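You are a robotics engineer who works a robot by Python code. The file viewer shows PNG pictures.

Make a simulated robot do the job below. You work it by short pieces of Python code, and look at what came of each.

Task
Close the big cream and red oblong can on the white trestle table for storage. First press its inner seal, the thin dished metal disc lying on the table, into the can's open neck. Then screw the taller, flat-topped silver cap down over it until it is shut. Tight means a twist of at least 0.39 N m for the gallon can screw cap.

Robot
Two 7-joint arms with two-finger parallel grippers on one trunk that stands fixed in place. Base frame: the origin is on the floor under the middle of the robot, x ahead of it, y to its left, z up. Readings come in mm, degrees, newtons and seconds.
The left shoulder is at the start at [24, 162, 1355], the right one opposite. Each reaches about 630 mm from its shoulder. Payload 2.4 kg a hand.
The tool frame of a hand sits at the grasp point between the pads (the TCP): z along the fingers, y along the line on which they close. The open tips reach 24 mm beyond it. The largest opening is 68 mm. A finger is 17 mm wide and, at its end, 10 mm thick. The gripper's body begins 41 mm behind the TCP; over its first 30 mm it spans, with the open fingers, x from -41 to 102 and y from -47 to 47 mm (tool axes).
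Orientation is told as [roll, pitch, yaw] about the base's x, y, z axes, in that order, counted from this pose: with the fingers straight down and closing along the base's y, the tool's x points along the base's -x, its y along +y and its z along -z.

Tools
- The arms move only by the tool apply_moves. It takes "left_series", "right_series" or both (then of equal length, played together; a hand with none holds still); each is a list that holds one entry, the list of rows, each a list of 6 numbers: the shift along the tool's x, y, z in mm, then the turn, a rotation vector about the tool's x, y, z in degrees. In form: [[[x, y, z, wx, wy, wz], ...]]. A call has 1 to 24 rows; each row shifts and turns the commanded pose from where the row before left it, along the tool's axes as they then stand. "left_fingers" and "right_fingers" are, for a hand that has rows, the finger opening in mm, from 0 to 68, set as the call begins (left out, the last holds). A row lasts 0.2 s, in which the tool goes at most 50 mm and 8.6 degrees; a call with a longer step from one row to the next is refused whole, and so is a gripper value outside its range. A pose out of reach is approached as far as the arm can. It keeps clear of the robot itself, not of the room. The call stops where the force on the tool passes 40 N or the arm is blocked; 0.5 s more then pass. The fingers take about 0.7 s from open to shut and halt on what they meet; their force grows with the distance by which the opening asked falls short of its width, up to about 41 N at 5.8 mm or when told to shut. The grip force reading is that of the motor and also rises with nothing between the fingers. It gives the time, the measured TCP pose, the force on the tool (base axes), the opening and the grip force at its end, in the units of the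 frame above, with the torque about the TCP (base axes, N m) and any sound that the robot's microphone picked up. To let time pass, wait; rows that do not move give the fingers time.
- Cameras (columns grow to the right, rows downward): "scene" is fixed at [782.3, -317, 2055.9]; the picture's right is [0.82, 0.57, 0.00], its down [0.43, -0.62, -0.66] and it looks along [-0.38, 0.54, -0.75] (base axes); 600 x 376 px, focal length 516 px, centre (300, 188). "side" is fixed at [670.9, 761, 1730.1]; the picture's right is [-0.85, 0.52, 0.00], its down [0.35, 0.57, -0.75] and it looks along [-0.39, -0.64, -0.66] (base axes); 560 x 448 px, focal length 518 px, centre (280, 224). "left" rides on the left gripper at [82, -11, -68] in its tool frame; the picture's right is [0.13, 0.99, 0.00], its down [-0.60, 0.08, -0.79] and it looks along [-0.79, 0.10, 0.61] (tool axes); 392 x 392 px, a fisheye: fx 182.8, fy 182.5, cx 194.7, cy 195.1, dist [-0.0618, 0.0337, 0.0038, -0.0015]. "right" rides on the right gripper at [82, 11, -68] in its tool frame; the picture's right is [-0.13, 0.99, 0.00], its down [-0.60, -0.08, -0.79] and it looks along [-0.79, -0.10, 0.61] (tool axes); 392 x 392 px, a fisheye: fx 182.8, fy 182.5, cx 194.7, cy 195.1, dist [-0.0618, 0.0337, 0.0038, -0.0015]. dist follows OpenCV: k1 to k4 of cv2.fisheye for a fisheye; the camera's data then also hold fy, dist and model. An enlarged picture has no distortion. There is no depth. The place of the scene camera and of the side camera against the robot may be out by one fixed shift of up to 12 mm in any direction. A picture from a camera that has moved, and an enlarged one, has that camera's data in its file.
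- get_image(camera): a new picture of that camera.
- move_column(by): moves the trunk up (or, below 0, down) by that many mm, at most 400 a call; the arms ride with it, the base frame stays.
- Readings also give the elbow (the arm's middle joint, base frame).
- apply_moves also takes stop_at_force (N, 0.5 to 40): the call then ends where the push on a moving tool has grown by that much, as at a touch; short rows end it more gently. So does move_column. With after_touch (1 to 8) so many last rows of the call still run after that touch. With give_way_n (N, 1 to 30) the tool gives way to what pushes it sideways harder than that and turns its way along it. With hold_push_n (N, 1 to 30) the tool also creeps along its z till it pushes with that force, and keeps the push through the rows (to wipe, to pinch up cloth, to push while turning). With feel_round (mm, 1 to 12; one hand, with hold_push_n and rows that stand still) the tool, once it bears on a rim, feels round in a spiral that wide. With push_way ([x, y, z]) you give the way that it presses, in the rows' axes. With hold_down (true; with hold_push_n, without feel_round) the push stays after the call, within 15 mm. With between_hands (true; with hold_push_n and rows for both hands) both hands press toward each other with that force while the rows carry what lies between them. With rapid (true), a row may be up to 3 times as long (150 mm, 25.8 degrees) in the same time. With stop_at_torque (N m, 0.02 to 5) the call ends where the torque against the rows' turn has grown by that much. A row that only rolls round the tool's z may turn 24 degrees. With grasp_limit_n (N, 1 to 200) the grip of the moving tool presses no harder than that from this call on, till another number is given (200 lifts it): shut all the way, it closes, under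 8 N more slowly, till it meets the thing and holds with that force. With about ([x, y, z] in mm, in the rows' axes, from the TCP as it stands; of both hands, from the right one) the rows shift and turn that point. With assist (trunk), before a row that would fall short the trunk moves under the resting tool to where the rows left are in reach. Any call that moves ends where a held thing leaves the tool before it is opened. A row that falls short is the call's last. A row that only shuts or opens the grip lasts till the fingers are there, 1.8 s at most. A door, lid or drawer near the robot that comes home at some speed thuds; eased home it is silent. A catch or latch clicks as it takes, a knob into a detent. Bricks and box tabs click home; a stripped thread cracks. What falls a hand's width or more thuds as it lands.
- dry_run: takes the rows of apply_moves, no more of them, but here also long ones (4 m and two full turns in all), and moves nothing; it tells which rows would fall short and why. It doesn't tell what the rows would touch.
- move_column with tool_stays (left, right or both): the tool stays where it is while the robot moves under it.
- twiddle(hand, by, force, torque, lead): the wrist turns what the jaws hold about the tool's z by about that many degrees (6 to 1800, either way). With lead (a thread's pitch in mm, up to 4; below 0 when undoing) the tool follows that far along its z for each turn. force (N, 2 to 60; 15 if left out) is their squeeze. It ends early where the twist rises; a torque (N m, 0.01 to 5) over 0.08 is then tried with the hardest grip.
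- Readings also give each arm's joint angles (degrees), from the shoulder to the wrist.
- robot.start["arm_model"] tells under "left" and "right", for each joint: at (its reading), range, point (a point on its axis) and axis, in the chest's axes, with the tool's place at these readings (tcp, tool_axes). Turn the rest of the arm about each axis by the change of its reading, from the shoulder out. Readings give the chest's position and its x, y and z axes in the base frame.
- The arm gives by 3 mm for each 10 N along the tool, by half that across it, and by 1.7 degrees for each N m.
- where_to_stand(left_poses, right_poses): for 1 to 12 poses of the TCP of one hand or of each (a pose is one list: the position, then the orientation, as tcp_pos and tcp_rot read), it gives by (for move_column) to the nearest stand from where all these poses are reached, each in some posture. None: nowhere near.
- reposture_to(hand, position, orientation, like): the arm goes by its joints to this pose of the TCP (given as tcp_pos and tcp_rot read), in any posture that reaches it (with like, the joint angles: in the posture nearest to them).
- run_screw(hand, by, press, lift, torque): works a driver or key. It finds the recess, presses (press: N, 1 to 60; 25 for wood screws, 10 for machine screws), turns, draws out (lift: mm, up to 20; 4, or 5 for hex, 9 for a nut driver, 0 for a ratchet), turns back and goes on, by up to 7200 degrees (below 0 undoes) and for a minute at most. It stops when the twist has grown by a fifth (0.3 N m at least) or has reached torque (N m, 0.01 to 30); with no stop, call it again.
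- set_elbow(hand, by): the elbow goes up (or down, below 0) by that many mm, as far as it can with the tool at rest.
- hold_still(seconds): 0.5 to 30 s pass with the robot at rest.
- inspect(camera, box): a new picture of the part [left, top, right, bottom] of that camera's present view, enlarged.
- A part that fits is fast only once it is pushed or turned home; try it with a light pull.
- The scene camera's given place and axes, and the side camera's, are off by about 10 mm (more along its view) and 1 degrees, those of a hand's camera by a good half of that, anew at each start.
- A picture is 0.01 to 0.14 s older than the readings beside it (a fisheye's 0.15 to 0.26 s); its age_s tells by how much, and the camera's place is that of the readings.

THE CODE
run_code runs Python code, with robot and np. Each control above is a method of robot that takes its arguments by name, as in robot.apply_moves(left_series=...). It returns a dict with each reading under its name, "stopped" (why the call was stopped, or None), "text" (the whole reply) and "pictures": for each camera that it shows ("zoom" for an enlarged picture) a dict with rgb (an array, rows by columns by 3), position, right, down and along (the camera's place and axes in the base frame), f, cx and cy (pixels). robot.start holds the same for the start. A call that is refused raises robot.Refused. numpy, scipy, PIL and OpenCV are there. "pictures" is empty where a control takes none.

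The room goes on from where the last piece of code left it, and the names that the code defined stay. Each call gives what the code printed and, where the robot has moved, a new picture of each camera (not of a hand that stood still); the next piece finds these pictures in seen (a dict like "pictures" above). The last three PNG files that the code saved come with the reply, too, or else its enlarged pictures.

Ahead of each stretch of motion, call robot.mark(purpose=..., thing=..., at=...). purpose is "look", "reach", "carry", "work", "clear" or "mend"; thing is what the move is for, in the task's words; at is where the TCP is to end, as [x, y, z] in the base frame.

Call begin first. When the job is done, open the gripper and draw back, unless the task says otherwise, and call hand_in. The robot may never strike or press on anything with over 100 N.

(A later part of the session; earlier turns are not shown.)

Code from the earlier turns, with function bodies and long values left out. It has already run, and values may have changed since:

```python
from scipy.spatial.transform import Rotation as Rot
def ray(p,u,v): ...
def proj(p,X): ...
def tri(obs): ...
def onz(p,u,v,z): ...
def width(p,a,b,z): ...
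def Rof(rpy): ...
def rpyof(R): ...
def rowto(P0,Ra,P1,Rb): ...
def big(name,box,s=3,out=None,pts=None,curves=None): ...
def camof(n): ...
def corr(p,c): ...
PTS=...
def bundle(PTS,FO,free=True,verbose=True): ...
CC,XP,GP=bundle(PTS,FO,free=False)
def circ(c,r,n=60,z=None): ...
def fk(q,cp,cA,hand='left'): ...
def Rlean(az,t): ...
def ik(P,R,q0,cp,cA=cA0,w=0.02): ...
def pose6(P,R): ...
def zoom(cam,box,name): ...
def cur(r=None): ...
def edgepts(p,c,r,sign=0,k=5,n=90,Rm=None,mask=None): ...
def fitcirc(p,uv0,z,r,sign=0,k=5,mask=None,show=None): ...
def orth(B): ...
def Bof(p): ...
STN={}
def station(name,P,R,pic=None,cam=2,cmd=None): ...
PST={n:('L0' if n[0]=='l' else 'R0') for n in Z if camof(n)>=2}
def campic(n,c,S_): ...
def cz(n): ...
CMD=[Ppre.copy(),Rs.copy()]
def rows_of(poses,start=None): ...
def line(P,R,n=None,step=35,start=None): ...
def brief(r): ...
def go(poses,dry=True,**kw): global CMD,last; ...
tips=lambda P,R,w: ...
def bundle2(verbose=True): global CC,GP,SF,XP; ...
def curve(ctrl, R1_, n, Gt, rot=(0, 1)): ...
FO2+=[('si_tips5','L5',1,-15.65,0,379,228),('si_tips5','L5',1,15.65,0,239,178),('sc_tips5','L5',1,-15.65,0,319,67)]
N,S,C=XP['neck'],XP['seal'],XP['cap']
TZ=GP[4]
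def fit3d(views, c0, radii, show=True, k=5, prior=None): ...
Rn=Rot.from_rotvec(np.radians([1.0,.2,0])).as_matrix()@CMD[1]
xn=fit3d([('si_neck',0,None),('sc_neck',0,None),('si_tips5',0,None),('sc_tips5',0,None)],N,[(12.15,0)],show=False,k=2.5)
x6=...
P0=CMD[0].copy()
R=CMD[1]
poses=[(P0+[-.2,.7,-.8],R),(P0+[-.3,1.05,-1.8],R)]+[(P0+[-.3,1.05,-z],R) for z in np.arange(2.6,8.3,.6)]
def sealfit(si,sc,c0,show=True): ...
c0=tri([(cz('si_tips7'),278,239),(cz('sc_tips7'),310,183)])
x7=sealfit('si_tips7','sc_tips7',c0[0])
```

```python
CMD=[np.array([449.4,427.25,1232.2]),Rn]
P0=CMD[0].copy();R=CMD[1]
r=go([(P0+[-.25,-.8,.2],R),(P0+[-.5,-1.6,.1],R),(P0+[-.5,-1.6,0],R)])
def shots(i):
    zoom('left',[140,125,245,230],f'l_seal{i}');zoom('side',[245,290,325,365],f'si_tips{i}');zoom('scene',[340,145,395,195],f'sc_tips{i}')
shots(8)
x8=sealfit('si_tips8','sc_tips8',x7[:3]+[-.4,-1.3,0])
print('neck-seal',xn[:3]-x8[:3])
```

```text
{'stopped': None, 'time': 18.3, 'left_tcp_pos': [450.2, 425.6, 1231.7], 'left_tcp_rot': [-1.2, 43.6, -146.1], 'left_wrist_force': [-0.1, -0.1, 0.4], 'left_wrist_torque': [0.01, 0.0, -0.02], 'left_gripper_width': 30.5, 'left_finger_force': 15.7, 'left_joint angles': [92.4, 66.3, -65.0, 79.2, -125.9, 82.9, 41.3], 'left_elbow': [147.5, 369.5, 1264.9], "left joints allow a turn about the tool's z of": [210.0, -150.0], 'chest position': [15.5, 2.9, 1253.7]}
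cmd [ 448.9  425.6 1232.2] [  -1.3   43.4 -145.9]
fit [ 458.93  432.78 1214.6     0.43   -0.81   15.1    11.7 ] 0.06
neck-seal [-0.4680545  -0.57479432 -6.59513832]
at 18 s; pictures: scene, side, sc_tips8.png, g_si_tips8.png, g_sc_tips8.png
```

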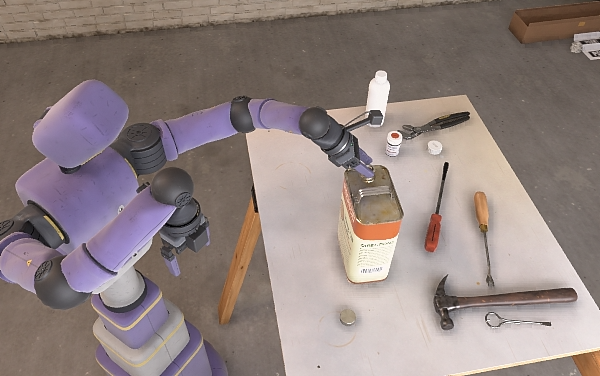

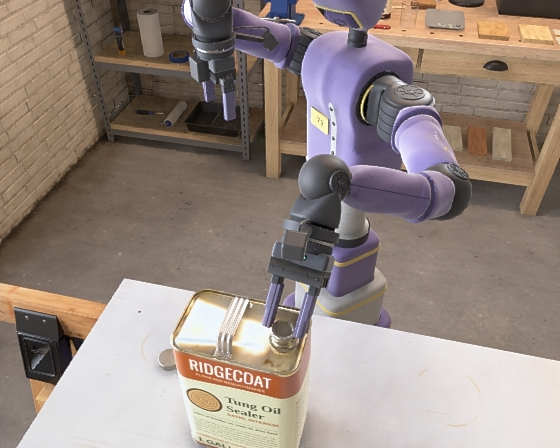

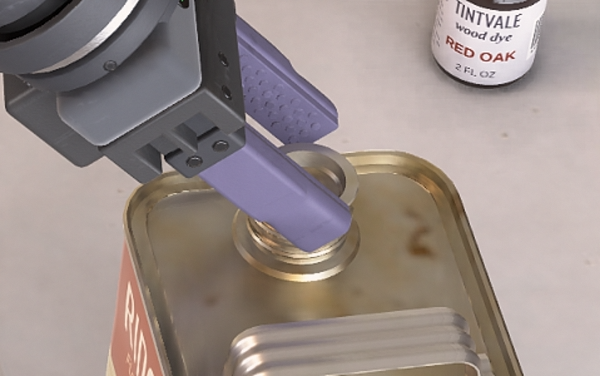

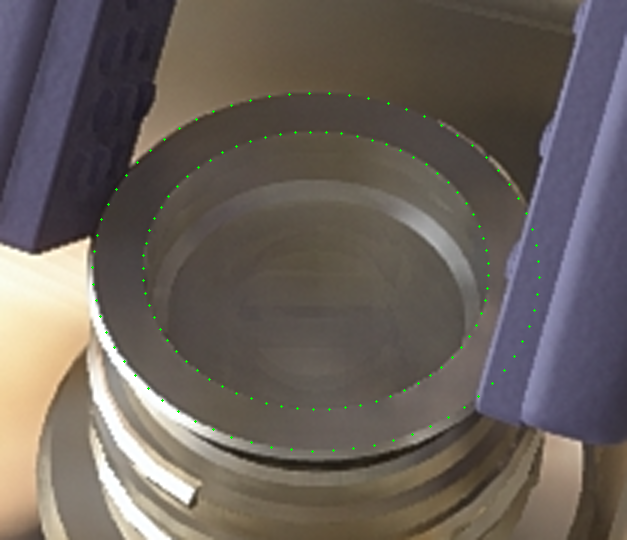

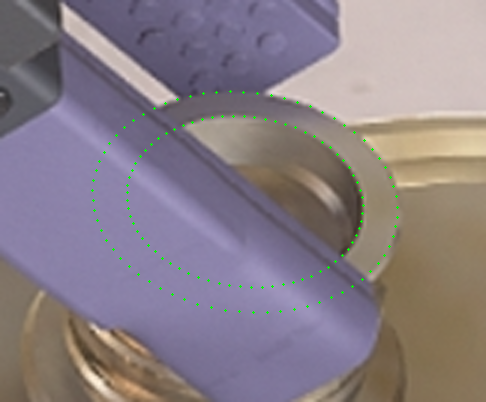

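```python
P0=CMD[0].copy();R=CMD[1]
poses=[(P0+[-.15,-.4,-z],R) for z in np.arange(.4,6.1,.5)]
r=go(poses,stop_at_force=6)
shots(9)
x9=sealfit('si_tips9','sc_tips9',np.array([*xn[:2],x8[2]+r['left_tcp_pos'][2]-1232]),show=False)
print('neck-seal',xn[:3]-x9[:3])
```

```text
{'stopped': "stopped in row 12 (left hand): the force on the tool changed by as much as was asked; the commanded pose now lies on the row's line, as far along as the tool got", 'time': 21.3, 'left_tcp_pos': [448.7, 425.3, 1229.2], 'left_tcp_rot': [-1.3, 43.7, -146.0], 'left_wrist_force': [-0.8, 0.4, 1.0], 'left_wrist_torque': [0.02, -0.01, 0.02], 'left_gripper_width': 30.6, 'left_finger_force': 15.7, 'left_joint angles': [91.8, 66.5, -65.1, 79.5, -126.1, 82.4, 41.7], 'left_elbow': [145.1, 372.2, 1264.6], "left joints allow a turn about the tool's z of": [220.0, -150.0], 'chest position': [15.2, 2.6, 1253.7], 'stopped in row 12 (left hand)': "the force on the tool changed by as much as was asked; the commanded pose now lies on the row's line, as far along as the tool got"}
cmd [ 448.7  425.3 1229.2] [  -1.3   43.7 -146. ]
fit [ 458.91  432.45 1211.48    0.89   -0.6    15.17   11.71] 0.064
neck-seal [-0.44584402 -0.2470007  -3.47092852]
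at 21 s; pictures: scene, left, side, l_seal9.png, si_tips9.png, sc_tips9.png
```

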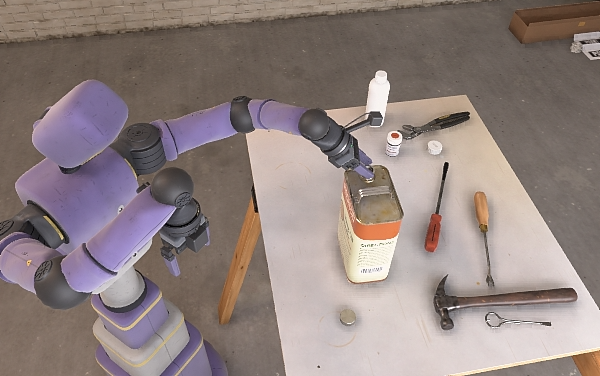

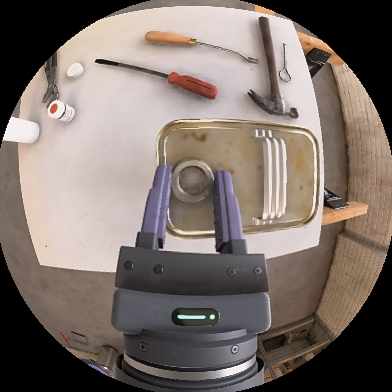

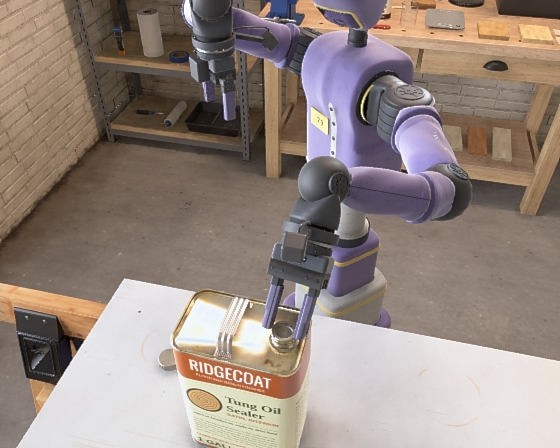

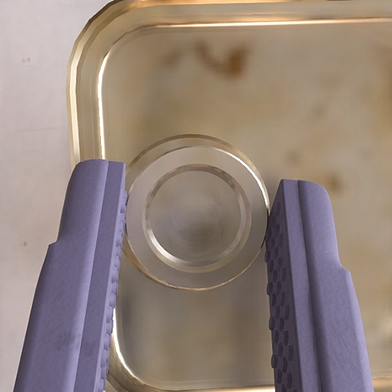

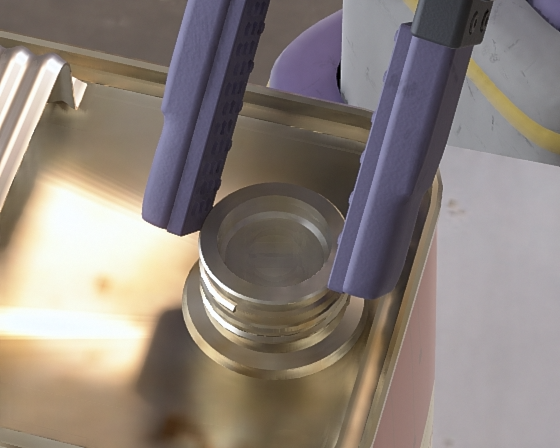

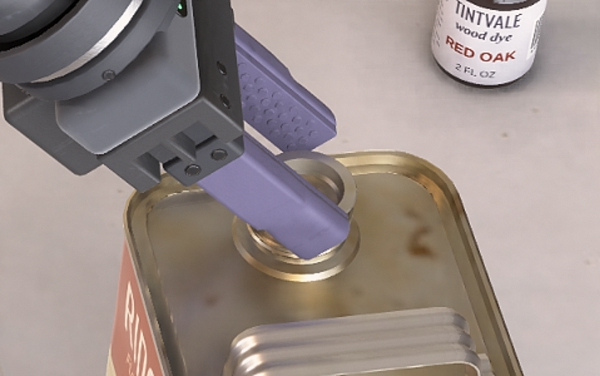

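```python
CMD=[np.array([448.75,425.25,1229.2]),Rn]
P0=CMD[0].copy();R=CMD[1]
e35=np.array([np.cos(np.radians(35)),np.sin(np.radians(35)),0])
Pup=P0+.7*e35+[0,0,9]
robot.mark(purpose='clear',thing='inner seal',at=[float(x) for x in Pup])
r=go([(P0,R),(P0,R),(P0,R)]+line(Pup,R,n=3),left_fingers=37)
shots(10)
x10=sealfit('si_tips10','sc_tips10',np.array([*xn[:2],xn[2]+2.5]),show=False)
print('neck-seal',xn[:3]-x10[:3])
```

```text
{'stopped': None, 'time': 23.3, 'left_tcp_pos': [449.7, 426.0, 1237.4], 'left_tcp_rot': [-1.3, 43.4, -145.9], 'left_wrist_force': [0.3, 0.5, -0.1], 'left_wrist_torque': [-0.01, -0.01, -0.02], 'left_gripper_width': 37.3, 'left_finger_force': 0.0, 'left_joint angles': [93.4, 65.5, -64.6, 78.1, -126.0, 84.0, 40.5], 'left_elbow': [151.0, 370.4, 1267.7], "left joints allow a turn about the tool's z of": [210.0, -140.0], 'chest position': [15.5, 2.8, 1253.7]}
cmd [ 449.3  425.7 1238.2] [  -1.3   43.4 -145.9]
fit [ 458.09  432.2  1211.01   -0.5    -0.42   15.24   11.73] 0.066
neck-seal [ 0.37037773  0.00876133 -3.00386286]
at 23 s; pictures: scene, left, side, l_seal10.png, si_tips10.png, sc_tips10.png
```

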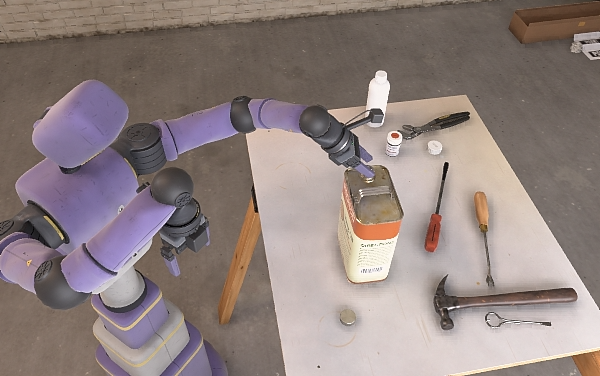

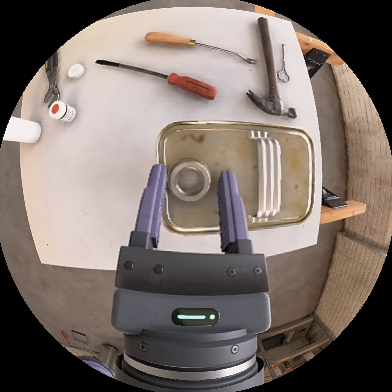

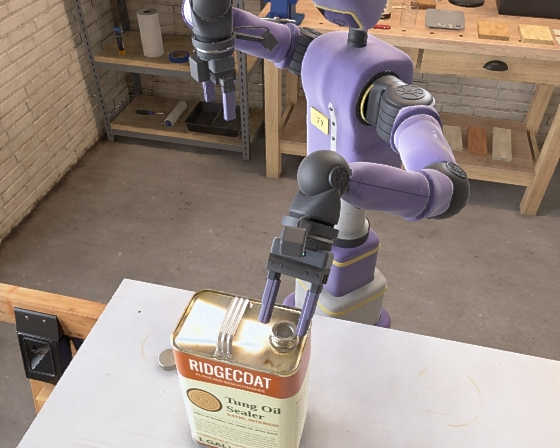

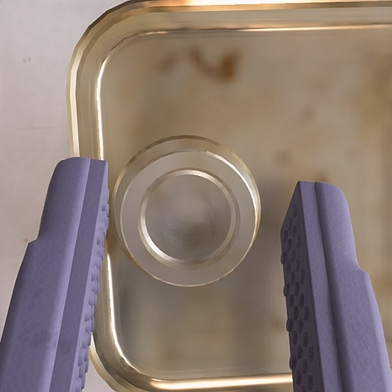

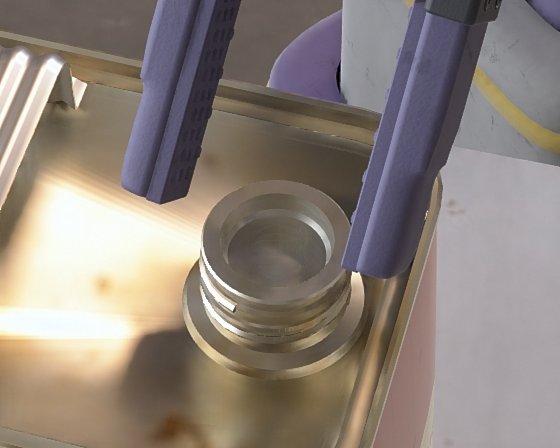

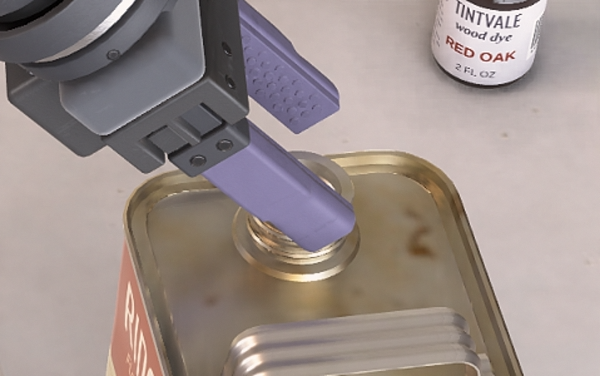

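```python
P0=CMD[0].copy();R=CMD[1]
l35=np.array([-e35[1],e35[0],0]);up=np.array([0,0,1.])
robot.mark(purpose='work',thing='inner seal',at=[float(x) for x in P0+.8*l35-6*up])
poses=[(P0+.3*l35,R),(P0+.6*l35,R),(P0+.8*l35-.3*up,R),(P0+.8*l35-1*up,R)]+[(P0+.8*l35-z*up+max(0,z-4)*.25*e35,R) for z in np.arange(2,8.1,1)]
poses+=[poses[-1]]*3
r=go(poses,left_fingers=19)
shots(11)
```

```text
{'stopped': None, 'time': 27.0, 'left_tcp_pos': [449.2, 427.4, 1233.7], 'left_tcp_rot': [-0.9, 43.7, -145.7], 'left_wrist_force': [0.5, -2.6, 9.7], 'left_mean force': [0.63, -1.68, 9.57], 'left_wrist_torque': [0.02, -0.09, -0.03], 'left_gripper_width': 18.3, 'left_finger_force': 0.1, 'left_joint angles': [92.3, 66.0, -64.6, 78.0, -125.9, 82.4, 40.5], 'left_elbow': [149.2, 372.4, 1264.4], "left joints allow a turn about the tool's z of": [210.0, -150.0], 'chest position': [13.9, 0.5, 1254.6]}
cmd [ 449.7  426.9 1230.2] [  -1.3   43.4 -145.9]
at 27 s; pictures: scene, left, side, l_seal11.png, si_tips11.png, sc_tips11.png
```

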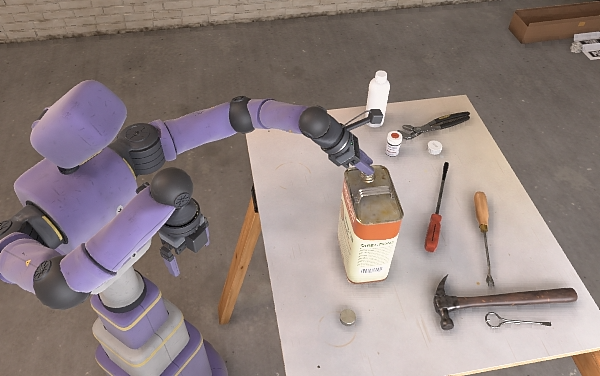

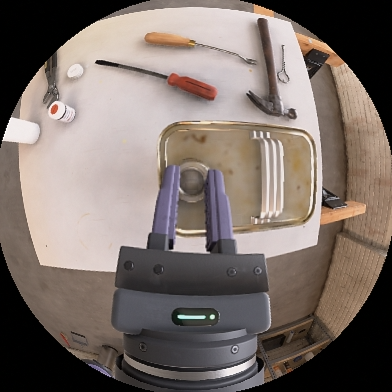

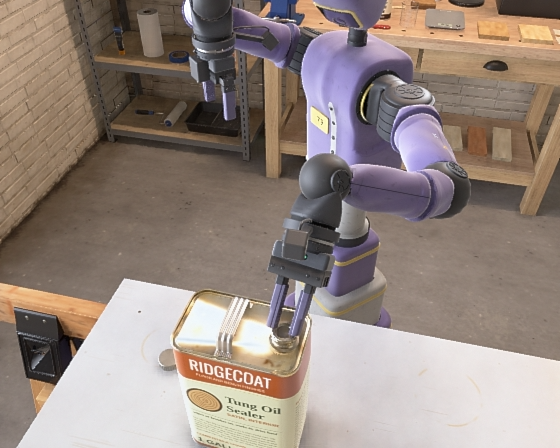

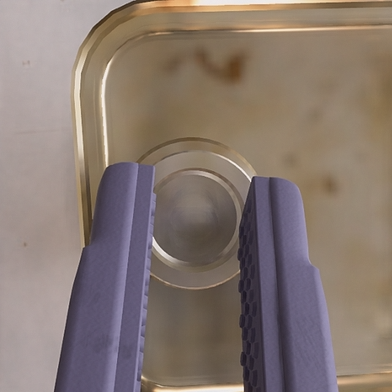

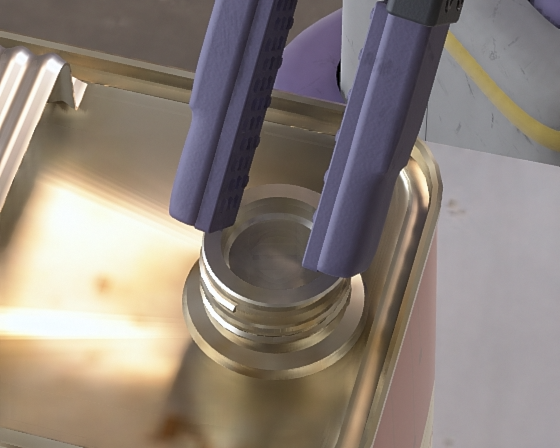

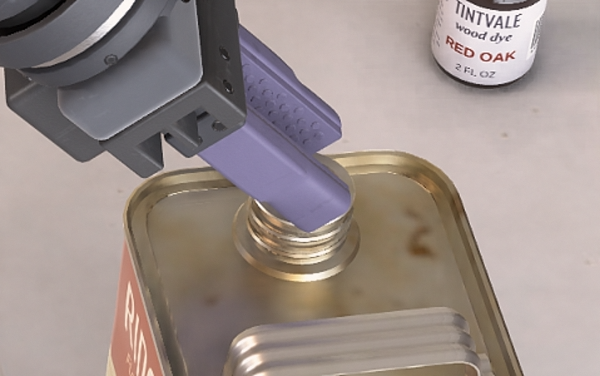

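```python
P0=CMD[0].copy();R=CMD[1]
dirn=-up+.22*e35-.15*l35
poses=[(P0+z*dirn,R) for z in np.linspace(1.1,8.8,8)];poses+=[poses[-1]]*3
r=go(poses);print(r['text'][:200])
shots(12)
```

```text
{'stopped': None, 'time': 29.3, 'left_tcp_pos': [449.4, 426.3, 1232.3], 'left_tcp_rot': [-0.8, 44.7, -145.6], 'left_wrist_force': [-3.2, 3.5, 29.6], 'left_mean force': [-2.46, 3.91, 30.01], 'left_wrist_torque': [0.23, -0.25, -0.01], 'left_gripper_width': 18.3, 'left_finger_force': 0.5, 'left_joint angles': [91.6, 65.4, -64.7, 77.5, -126.9, 81.2, 41.1], 'left_elbow': [150.3, 371.0, 1263.1], "left joints allow a turn about the tool's z of": [220.0, -150.0], 'chest position': [9.0, -0.3, 1253.1], 'heard': 'snap'}
cmd [ 452.   426.9 1221.4] [  -1.3   43.4 -145.9]
time: 29.3
left_tcp_pos: [449.4, 426.3, 1232.3]
left_tcp_rot: [-0.8, 44.7, -145.6]
left_wrist_force: [-3.2, 3.5, 29.6]
left_mean force: [-2.46, 3.91, 30.01]
left_wrist_torque: [0.23, -0.25, -0.01]
lef
at 29 s; pictures: scene, side, l_seal12.png, si_tips12.png, sc_tips12.png
```

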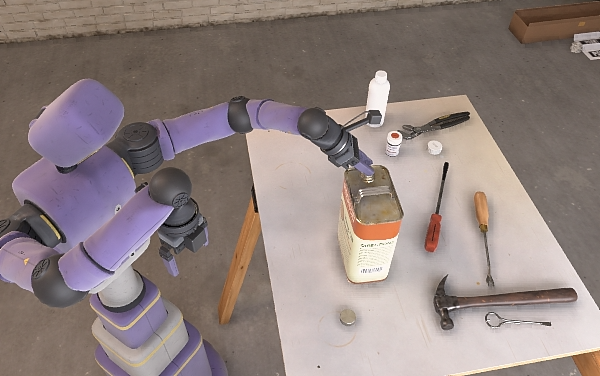

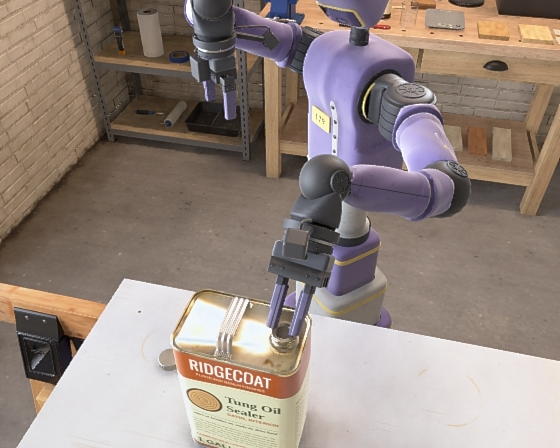

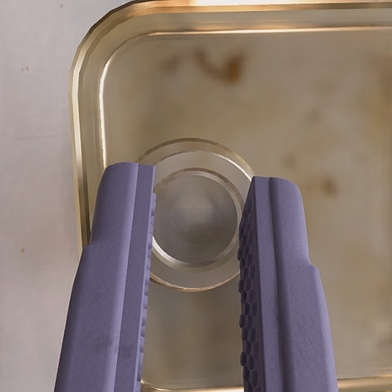

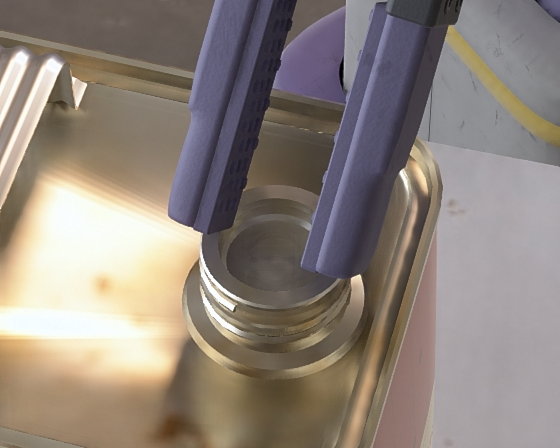

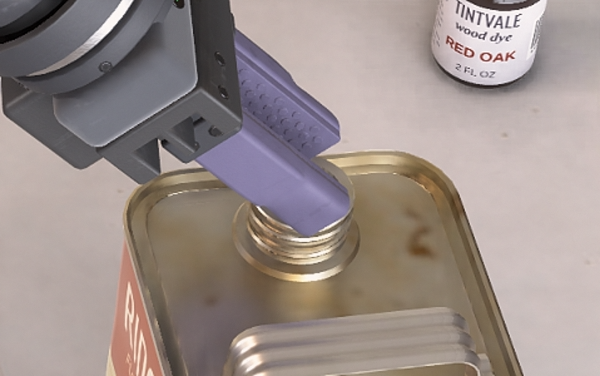

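```python
for n in ['si_tips10','si_tips11','si_tips12']:
    p=cz(n);c=np.array([*xn[:2],xn[2]+2]);a=proj(p,c)[0]
    f=fitcirc(p,a,c[2],11.73,k=5,mask=lambda u,v:(240<u<305) or (v>240 and u<300));
    o,d=ray(p,*f[2]);t=(xn[:2]-o[:2])@d[:2]/(d[:2]@d[:2]);print(n,f[1],(o+t*d-xn[:3]).round(2))
big('si_tips12',[170,160,390,380],3)
big('si_tips10',[170,160,390,380],3)
# plan way to the cap
Rc=Rlean(16,45)
GC=np.array([-3.0,0,18.5])
cp1=np.array([15.5,2.9,1253.7]);cA1=[[0.9991,-0.0001,-0.043],[0.0,1.0,-0.0025],[0.043,0.0025,0.9991]]
gc=np.array([C[0],C[1],TZ+8.7]);print(gc)
q,e,el=ik(gc-Rc@GC,Rc,np.array([70,30,-85,55,-140,40,60.]),cp1,cA1);print(q.round(),e,el.round())
poses=curve([N+[0,0,55],N+[-90,-60,70],[400,200,1290],[470,170,1150],gc+[-5,-5,110],gc+[0,0,30]],Rc,18,GC,rot=(.08,.8))
print(np.array([p+R@GC for p,R in poses]).round())
print(robot.dry_run(left_series=[rows_of(poses)])['text'])
```

```text
si_tips10 11.783231374764817 [-0.42  0.26  3.31]
si_tips11 11.7085691675528 [-0.44  0.28  2.18]
si_tips12 11.71287004909841 [-0.02  0.01  1.75]
[558.5812052  218.62857543 958.76877833]
[  69.   28.  -86.   52. -145.   44.   66.] 0.003220177111531067 [ 237.  250. 1165.]
[[ 459.  432. 1215.]
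 [ 452.  426. 1231.]
 [ 439.  407. 1247.]
 [ 427.  379. 1256.]
 [ 420.  347. 1257.]
 [ 419.  315. 1252.]
 [ 424.  285. 1241.]
 [ 433.  259. 1224.]
 [ 446.  238. 1203.]
 [ 462.  222. 1179.]
 [ 479.  212. 1153.]
 [ 496.  207. 1126.]
 [ 513.  206. 1099.]
 [ 529.  207. 1071.]
 [ 544.  211. 1042.]
 [ 553.  216. 1016.]
 [ 558.  218.  998.]
 [ 559.  219.  989.]]
every row is in reach
at 29 s; pictures: scene, side, si_tips12_big.png, si_tips10_big.png
```

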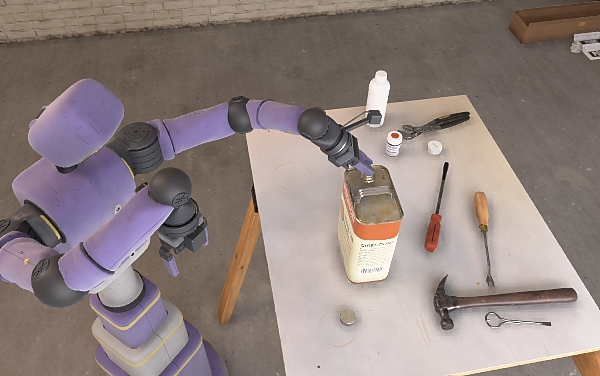

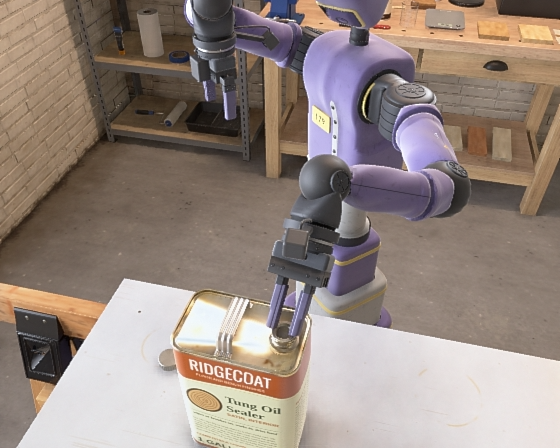

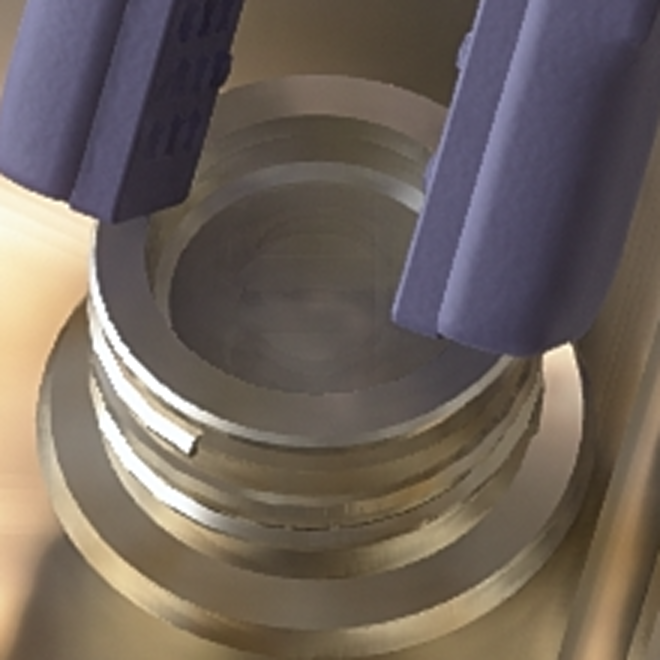

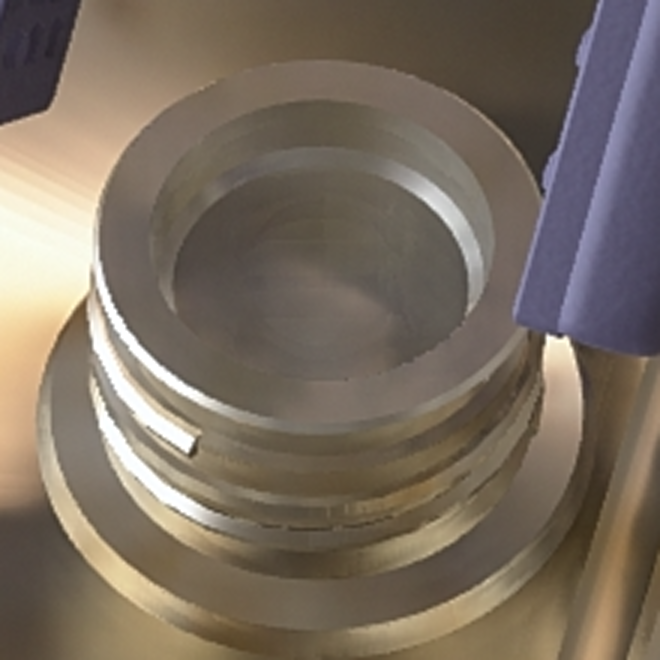

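```python
P0=CMD[0].copy();R=CMD[1]
Pl=np.array([446,423,1248.])
robot.mark(purpose='clear',thing='inner seal',at=[float(x) for x in Pl])
r=go([(P0-4*dirn,R),(P0-11*dirn,R),(np.array([448.5,425.5,1241.]),R),(Pl,R)])
robot.mark(purpose='reach',thing='silver cap',at=[float(x) for x in gc-Rc@GC])
poses=curve([N+[-30,-25,50],N+[-80,-90,55],[410,200,1270],[475,175,1140],gc+[-5,-5,110],gc+[0,0,26]],Rc,17,GC,rot=(.0,.8))
print(np.array([p+R@GC for p,R in poses]).round().tolist())
r=go(poses,left_fingers=52)
station('L13',*cur(),r['pictures'].get('left'),cmd=CMD[0])
zoom('side',[245,290,325,365],'si_n13');zoom('scene',[340,145,395,195],'sc_n13')
xs=fit3d([('si_n13',0,lambda u,v:v<240),('si_n13',1,None),('sc_n13',0,lambda u,v:v<190),('sc_n13',1,None)],xn[:3]+[0,0,1.5],[(15.25,0),(11.75,0)],k=3,show=False)
print('seal-neck',xs[:3]-xn[:3])
zoom('left',[135,125,250,240],'l_cap13');PST['l_cap13']='L13'
zoom('scene',[315,280,380,335],'sc_cap13')
```

```text
{'stopped': None, 'time': 30.6, 'left_tcp_pos': [446.7, 424.5, 1246.6], 'left_tcp_rot': [-1.2, 43.3, -145.9], 'left_wrist_force': [-0.2, -0.4, -0.1], 'left_wrist_torque': [0.0, -0.02, -0.02], 'left_gripper_width': 18.5, 'left_finger_force': 0.0, 'left_joint angles': [94.4, 65.3, -63.8, 78.4, -125.9, 85.9, 39.9], 'left_elbow': [150.8, 370.2, 1269.4], "left joints allow a turn about the tool's z of": [210.0, -140.0], 'chest position': [16.6, 3.4, 1254.2]}
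cmd [ 446.  423. 1248.] [  -1.3   43.4 -145.9]
[[449.0, 424.0, 1238.0], [438.0, 410.0, 1245.0], [426.0, 385.0, 1251.0], [418.0, 353.0, 1252.0], [416.0, 321.0, 1247.0], [421.0, 290.0, 1237.0], [430.0, 263.0, 1221.0], [444.0, 240.0, 1201.0], [460.0, 224.0, 1178.0], [478.0, 213.0, 1152.0], [496.0, 208.0, 1125.0], [513.0, 206.0, 1097.0], [530.0, 208.0, 1068.0], [544.0, 212.0, 1039.0], [554.0, 216.0, 1012.0], [558.0, 218.0, 994.0], [559.0, 219.0, 985.0]]
{'stopped': None, 'time': 35.0, 'left_tcp_pos': [549.6, 215.6, 1000.1], 'left_tcp_rot': [0.2, 45.0, -163.7], 'left_wrist_force': [-0.5, -0.5, 0.8], 'left_wrist_torque': [0.01, 0.0, 0.0], 'left_gripper_width': 52.4, 'left_finger_force': 0.1, 'left_joint angles': [68.3, 32.0, -77.9, 62.3, -147.8, 52.1, 63.4], 'left_elbow': [229.1, 266.3, 1168.4], "left joints allow a turn about the tool's z of": [260.0, -130.0], 'chest position': [16.9, 0.8, 1251.2]}
cmd [ 548.   215.6 1000. ] [   0.   45. -164.]
fit [ 458.47  432.28 1209.75    0.     -0.22   15.27   11.73] 0.077
seal-neck [0.0062453  0.07042613 1.74760416]
at 35 s; pictures: scene, left, side, sc_n13.png, l_cap13.png, sc_cap13.png
```

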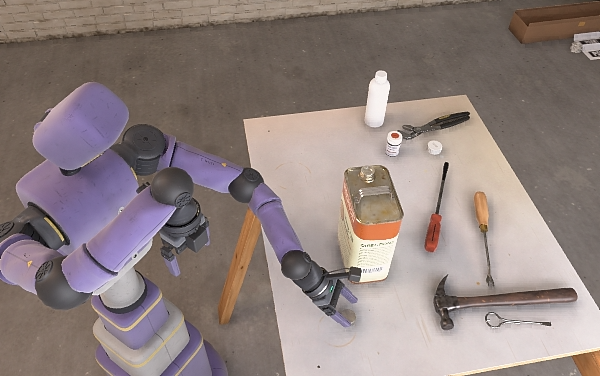

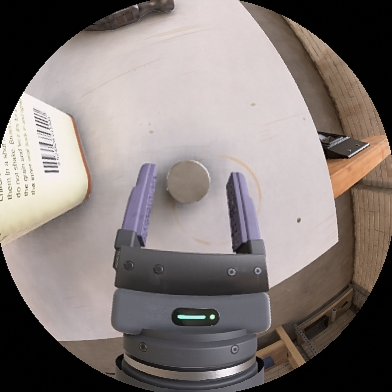

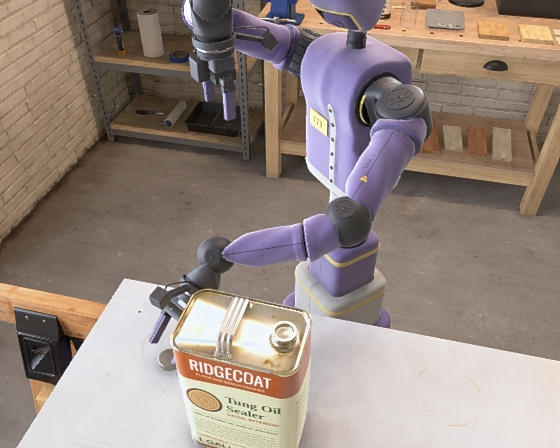

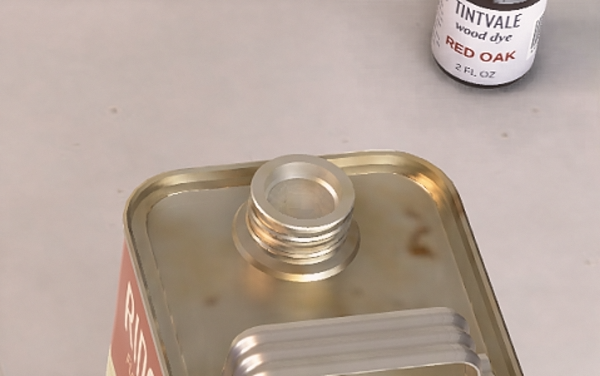

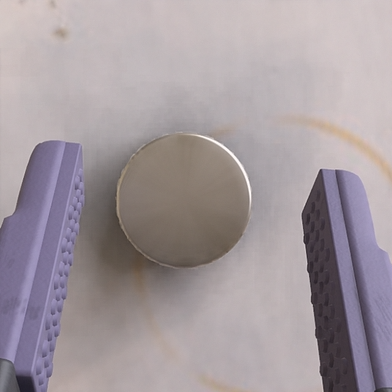

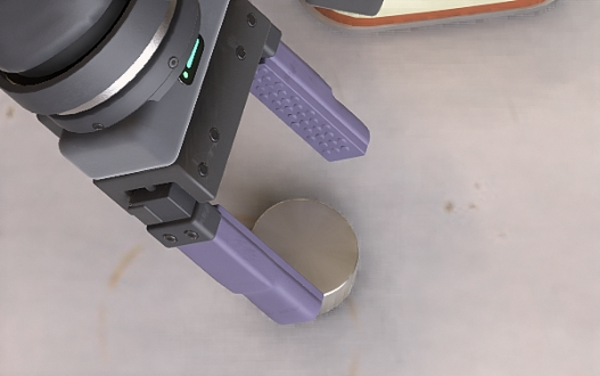

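```python
zoom('left',[295,140,355,200],'l_scr13');PST['l_scr13']='L13'
zoom('left',[305,205,365,265],'l_cor13');PST['l_cor13']='L13'
zoom('side',[130,305,210,380],'si_cap13')
print(proj(cz('l_scr13'),XP['T_screw']),proj(cz('l_cor13'),XP['T_corner']),proj(cz('l_cap13'),[C,XP['T_c1']]))
for n in ['l_cap13','si_cap13','sc_cap13']: print(n,proj(cz(n),tips(*STN['L13'],53)).round(1).tolist())
for n,uv in [('l_cap13',(185,199)),('sc_cap',(311,172)),('l_cap',(218,217)),('r_cap',(179,233))]:
    print(n,*[np.round(x,2) for x in fitcirc(cz(n),uv,C[2],18.3,k=4)])
print(*[np.round(x,2) for x in fitcirc(cz('si_cap'),(269,203),C[2],18.3,k=4,mask=lambda u,v:u<298+(v-120)*.2)])
```

```text
[[ 21.88794824 404.15917245]] [[171.10746344 196.58110009]] [[189.49107657 204.66847702]
 [ 65.23604171  35.35723018]]
l_cap13 [[81.7, 143.9], [84.2, 192.4], [320.2, 168.9], [301.5, 213.5]]
si_cap13 [[284.6, 345.6], [321.8, 343.2], [165.2, 235.4], [203.1, 234.8]]
sc_cap13 [[367.1, 155.3], [332.0, 162.0], [326.6, 295.4], [290.8, 301.0]]
l_cap13 [558.54 220.43 963.21] 18.12 [183.29 202.36] 0.11
sc_cap [558.59 219.25 963.21] 17.94 [312.16 170.41] 0.07
l_cap [559.67 218.35 963.21] 17.78 [217.37 219.66] 0.11
r_cap [558.53 219.45 963.21] 18.1 [180.41 233.71] 0.14
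[558.01 218.74 963.21] 18.43 [272.71 202.59] 0.04
at 35 s; pictures: l_scr13.png, l_cor13.png, si_cap13.png
```

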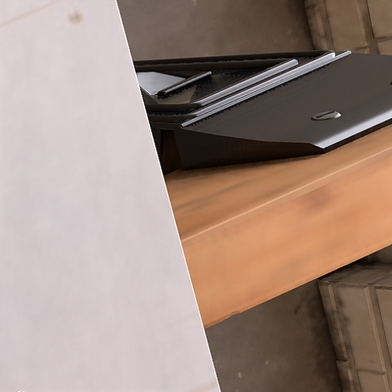

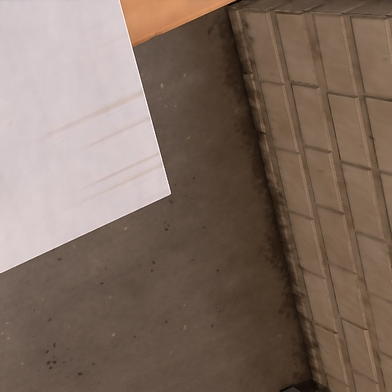

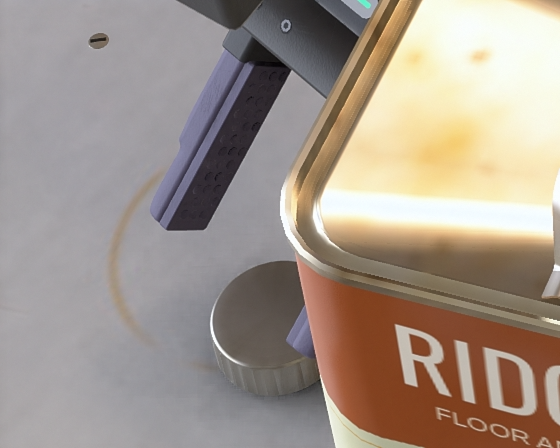

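```python
PTS['cap']=[('sc_cap',311.5,171.3),('si_cap',271.5,202.6),('l_cap',217.7,218),('r_cap',180,233.5),('l_cap13',184.5,199.5)]
PTS['T_c1'].append(('l_cap13',61,33));PTS['T_corner'].append(('l_cor13',171,194.5))
FO2+=[('si_cap13','L13',1,26.4,0,167,230),('si_cap13','L13',-1,26.4,0,205.5,229),('sc_cap13','L13',1,-26.4,0,366,154),('sc_cap13','L13',-1,-26.4,0,330,161)]
CC0=CC.copy()
bundle2();C=XP['cap'];TZ=GP[4]
P,R=SF['L13'];print('cap - GC',C-(P+R@GC),'tips above table',[round(t[2]-TZ,1) for t in tips(P,R,52)],rpyof(R),C[2]-TZ)
print(np.degrees(Rot.from_matrix(Rc@R.T).as_rotvec()))
big('l_cap13',[90,110,280,300],3,curves=[proj(cz('l_cap13'),circ(C,18.2))])
big('sc_cap',[210,80,410,280],3,curves=[proj(cz('sc_cap'),circ(C,18.2)),proj(cz('sc_cap'),circ(C,18.5,z=TZ))])
```

```text
finger si_tips5 1 -15.65 0 [ 4.4 -0.6]
cost 49.169009327377 163
[[ -2.96  -5.77   0.66  -0.15   0.55  -0.29]
 [  5.02   3.34   4.41   0.42  -0.13  -0.13]
 [  2.12  -8.01 -10.62   0.09  -0.21  -0.68]
 [ -3.91   3.89   2.39   0.14  -0.57  -0.17]] [ 24.   -30.56   8.     0.83 949.65]
['L0', 'R0', 'L1', 'L2', 'L3', 'L5', 'L13']
[[ 0.18  1.49 -0.48 -0.12  0.23 -0.09]
 [ 0.67  0.05  0.09  0.1  -0.17  0.05]
 [-0.18  0.59 -0.58  0.12 -0.24 -0.06]
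 [ 0.36 -0.62 -0.22 -1.23 -0.2  -0.05]
 [ 0.49 -0.22  0.88 -0.04  0.01  0.3 ]
 [-0.58 -0.37  0.12  0.15  0.03 -0.01]
 [-0.5  -1.05  0.29  0.24 -0.13 -0.02]]
neck [ 458.7  432.2 1208.1]
seal [353.3 494.7 954.9]
cap [558.8 219.3 963.2]
cap - GC [ -0.35684433   1.65726312 -22.02918352] tips above table [np.float64(39.4), np.float64(28.2), np.float64(39.4), np.float64(28.1)] [  -0.07626439   45.18777115 -163.91413914] 13.49782164884607
[-0.10363389  0.16557967 -0.13987616]
at 35 s; pictures: l_cap13_big.png, sc_cap_big.png
```

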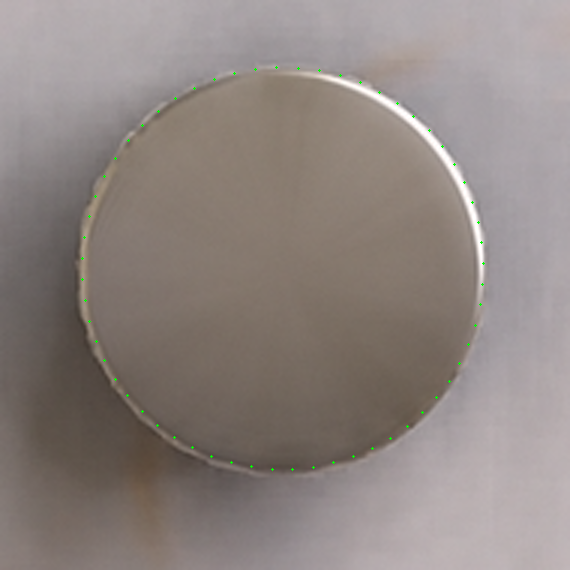

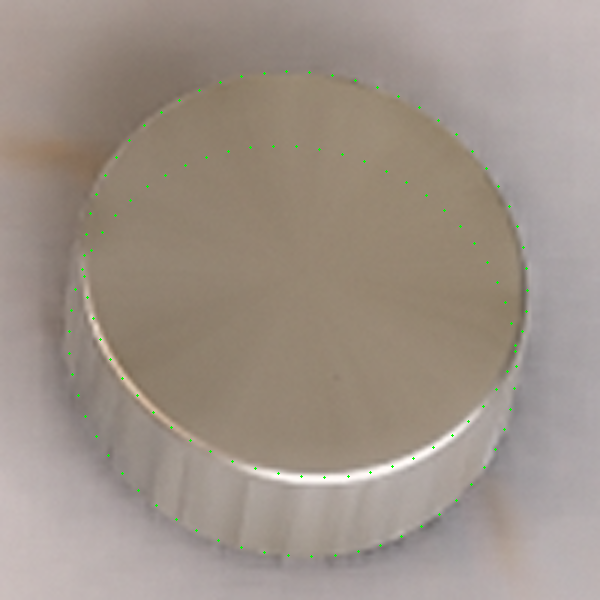

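```python
P0=CMD[0].copy();R=CMD[1]
Pg=P0+[.3,1.6,-26]
robot.mark(purpose='reach',thing='silver cap',at=[float(x) for x in Pg])
r=go(line(Pg,R,n=6),stop_at_force=5)
if not r['stopped']:
    r=go([(CMD[0],CMD[1])],left_fingers=0,grasp_limit_n=30)
station('L14',*cur(),r['pictures'].get('left'),cmd=CMD[0])
zoom('left',[135,125,250,240],'l_cap14');PST['l_cap14']='L14'
zoom('scene',[315,280,380,335],'sc_cap14');zoom('side',[130,305,210,380],'si_cap14')
```

```text
{'stopped': None, 'time': 36.8, 'left_tcp_pos': [548.5, 218.1, 972.4], 'left_tcp_rot': [0.2, 45.2, -163.7], 'left_wrist_force': [-0.9, 0.6, 1.8], 'left_wrist_torque': [0.04, 0.01, 0.02], 'left_gripper_width': 52.4, 'left_finger_force': 0.1, 'left_joint angles': [65.6, 29.3, -78.3, 55.7, -149.5, 46.8, 63.7], 'left_elbow': [229.4, 253.8, 1158.2], "left joints allow a turn about the tool's z of": [270.0, -120.0], 'chest position': [16.8, 0.8, 1251.2]}
cmd [548.3 217.2 974. ] [   0.   45. -164.]
{'stopped': None, 'time': 38.0, 'left_tcp_pos': [549.2, 218.4, 973.4], 'left_tcp_rot': [0.0, 45.1, -163.8], 'left_wrist_force': [-0.9, 0.9, 1.3], 'left_mean force': [0.02, 1.15, 1.41], 'left_wrist_torque': [0.04, -0.03, -0.01], 'left_gripper_width': 36.0, 'left_finger_force': 27.1, 'left_joint angles': [65.6, 29.0, -78.3, 55.5, -149.6, 47.0, 63.8], 'left_elbow': [229.4, 259.0, 1157.2], "left joints allow a turn about the tool's z of": [270.0, -120.0], 'chest position': [16.4, 0.9, 1251.2]}
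cmd [548.3 217.2 974. ] [   0.   45. -164.]
at 38 s; pictures: scene, left, side, l_cap14.png, sc_cap14.png, si_cap14.png
```

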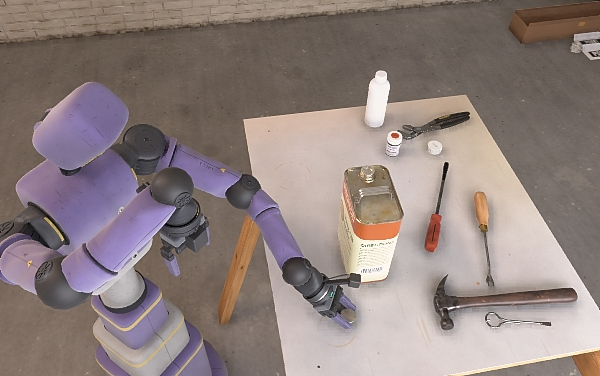

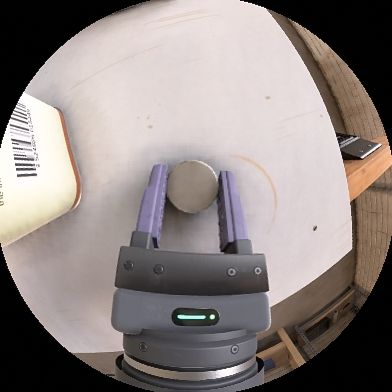

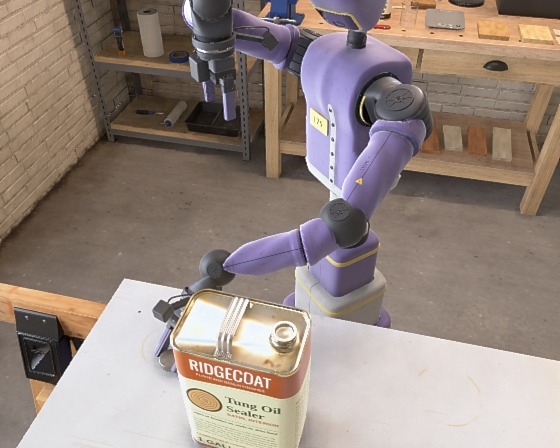

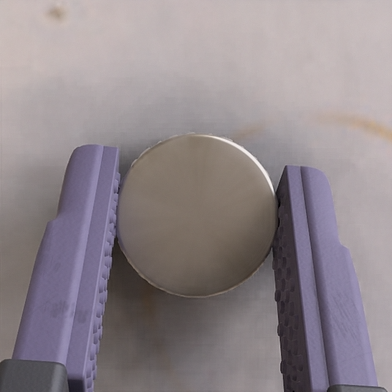

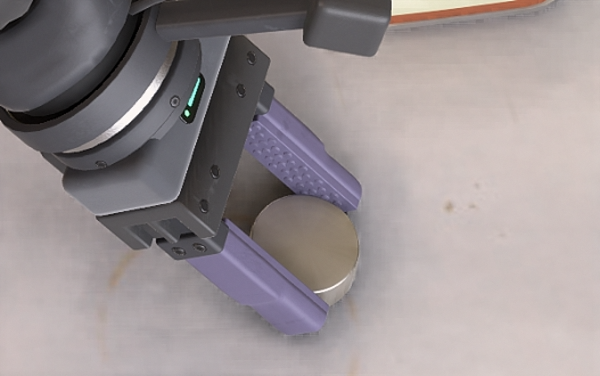

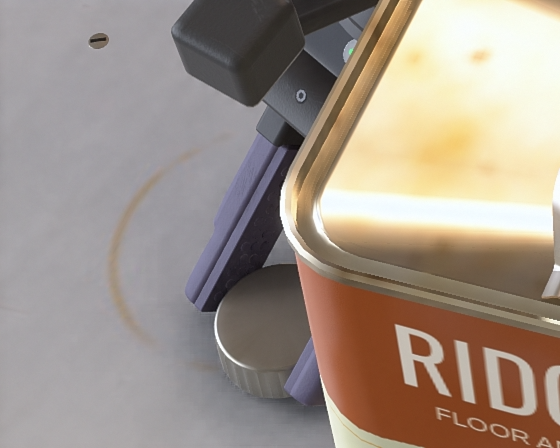

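```python
GT=np.array([0.,0,15.5])   # cap top centre in the tool frame
xn=fit3d([('si_neck',0,None),('sc_neck',0,None),('si_tips5',0,None),('sc_tips5',0,None)],XP['neck'],[(12.15,0)],show=False,k=2.5)
N=xn[:3].copy()
Ra=Rlean(76,45)
tgt=N+[0,0,1.75+13.5+6]
poses=curve([gc+[-5,-5,110],[475,175,1140],[405,200,1280],N+[-70,-100,70],N+[-25,-15,75],tgt],Ra,20,GT,rot=(.35,.97))
print(np.array([p+R@GT for p,R in poses]).round().tolist())
rw=np.array(rows_of(poses));print(np.linalg.norm(rw[:,:3],axis=1).max(),np.linalg.norm(rw[:,3:],axis=1).max())
robot.mark(purpose='carry',thing='silver cap',at=[float(x) for x in N+[0,0,8]-Ra@GT])
r=go(poses)
def cshots(i):
    zoom('left',[135,125,250,240],f'l_c{i}');zoom('side',[245,290,325,365],f'si_c{i}');zoom('scene',[340,145,395,195],f'sc_c{i}')
cshots(15)
```

```text
fit [ 458.61  432.39 1208.01    0.33    0.07   12.27] 0.061
[[558.0, 220.0, 971.0], [556.0, 218.0, 988.0], [550.0, 215.0, 1013.0], [540.0, 211.0, 1040.0], [527.0, 208.0, 1067.0], [513.0, 206.0, 1093.0], [499.0, 207.0, 1119.0], [484.0, 211.0, 1144.0], [469.0, 217.0, 1169.0], [454.0, 228.0, 1192.0], [442.0, 244.0, 1214.0], [431.0, 264.0, 1233.0], [424.0, 288.0, 1248.0], [420.0, 316.0, 1259.0], [421.0, 345.0, 1265.0], [426.0, 374.0, 1265.0], [436.0, 401.0, 1260.0], [447.0, 421.0, 1248.0], [455.0, 430.0, 1236.0], [459.0, 432.0, 1229.0]]
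29.64874618339277 5.552617662612384
{'stopped': None, 'time': 43.1, 'left_tcp_pos': [455.7, 420.9, 1238.6], 'left_tcp_rot': [0.3, 45.0, -103.8], 'left_wrist_force': [-0.3, -0.1, 0.1], 'left_wrist_torque': [-0.01, 0.02, 0.0], 'left_gripper_width': 36.0, 'left_finger_force': 26.9, 'left_joint angles': [106.0, 47.1, -87.5, 57.8, -134.5, 98.6, 77.1], 'left_elbow': [207.8, 319.5, 1299.3], "left joints allow a turn about the tool's z of": [250.0, -100.0], 'chest position': [16.0, 1.7, 1254.6]}
cmd [ 456.   421.8 1240.2] [  -0.   45. -104.]
at 43 s; pictures: scene, left, side, l_c15.png, si_c15.png, sc_c15.png
```

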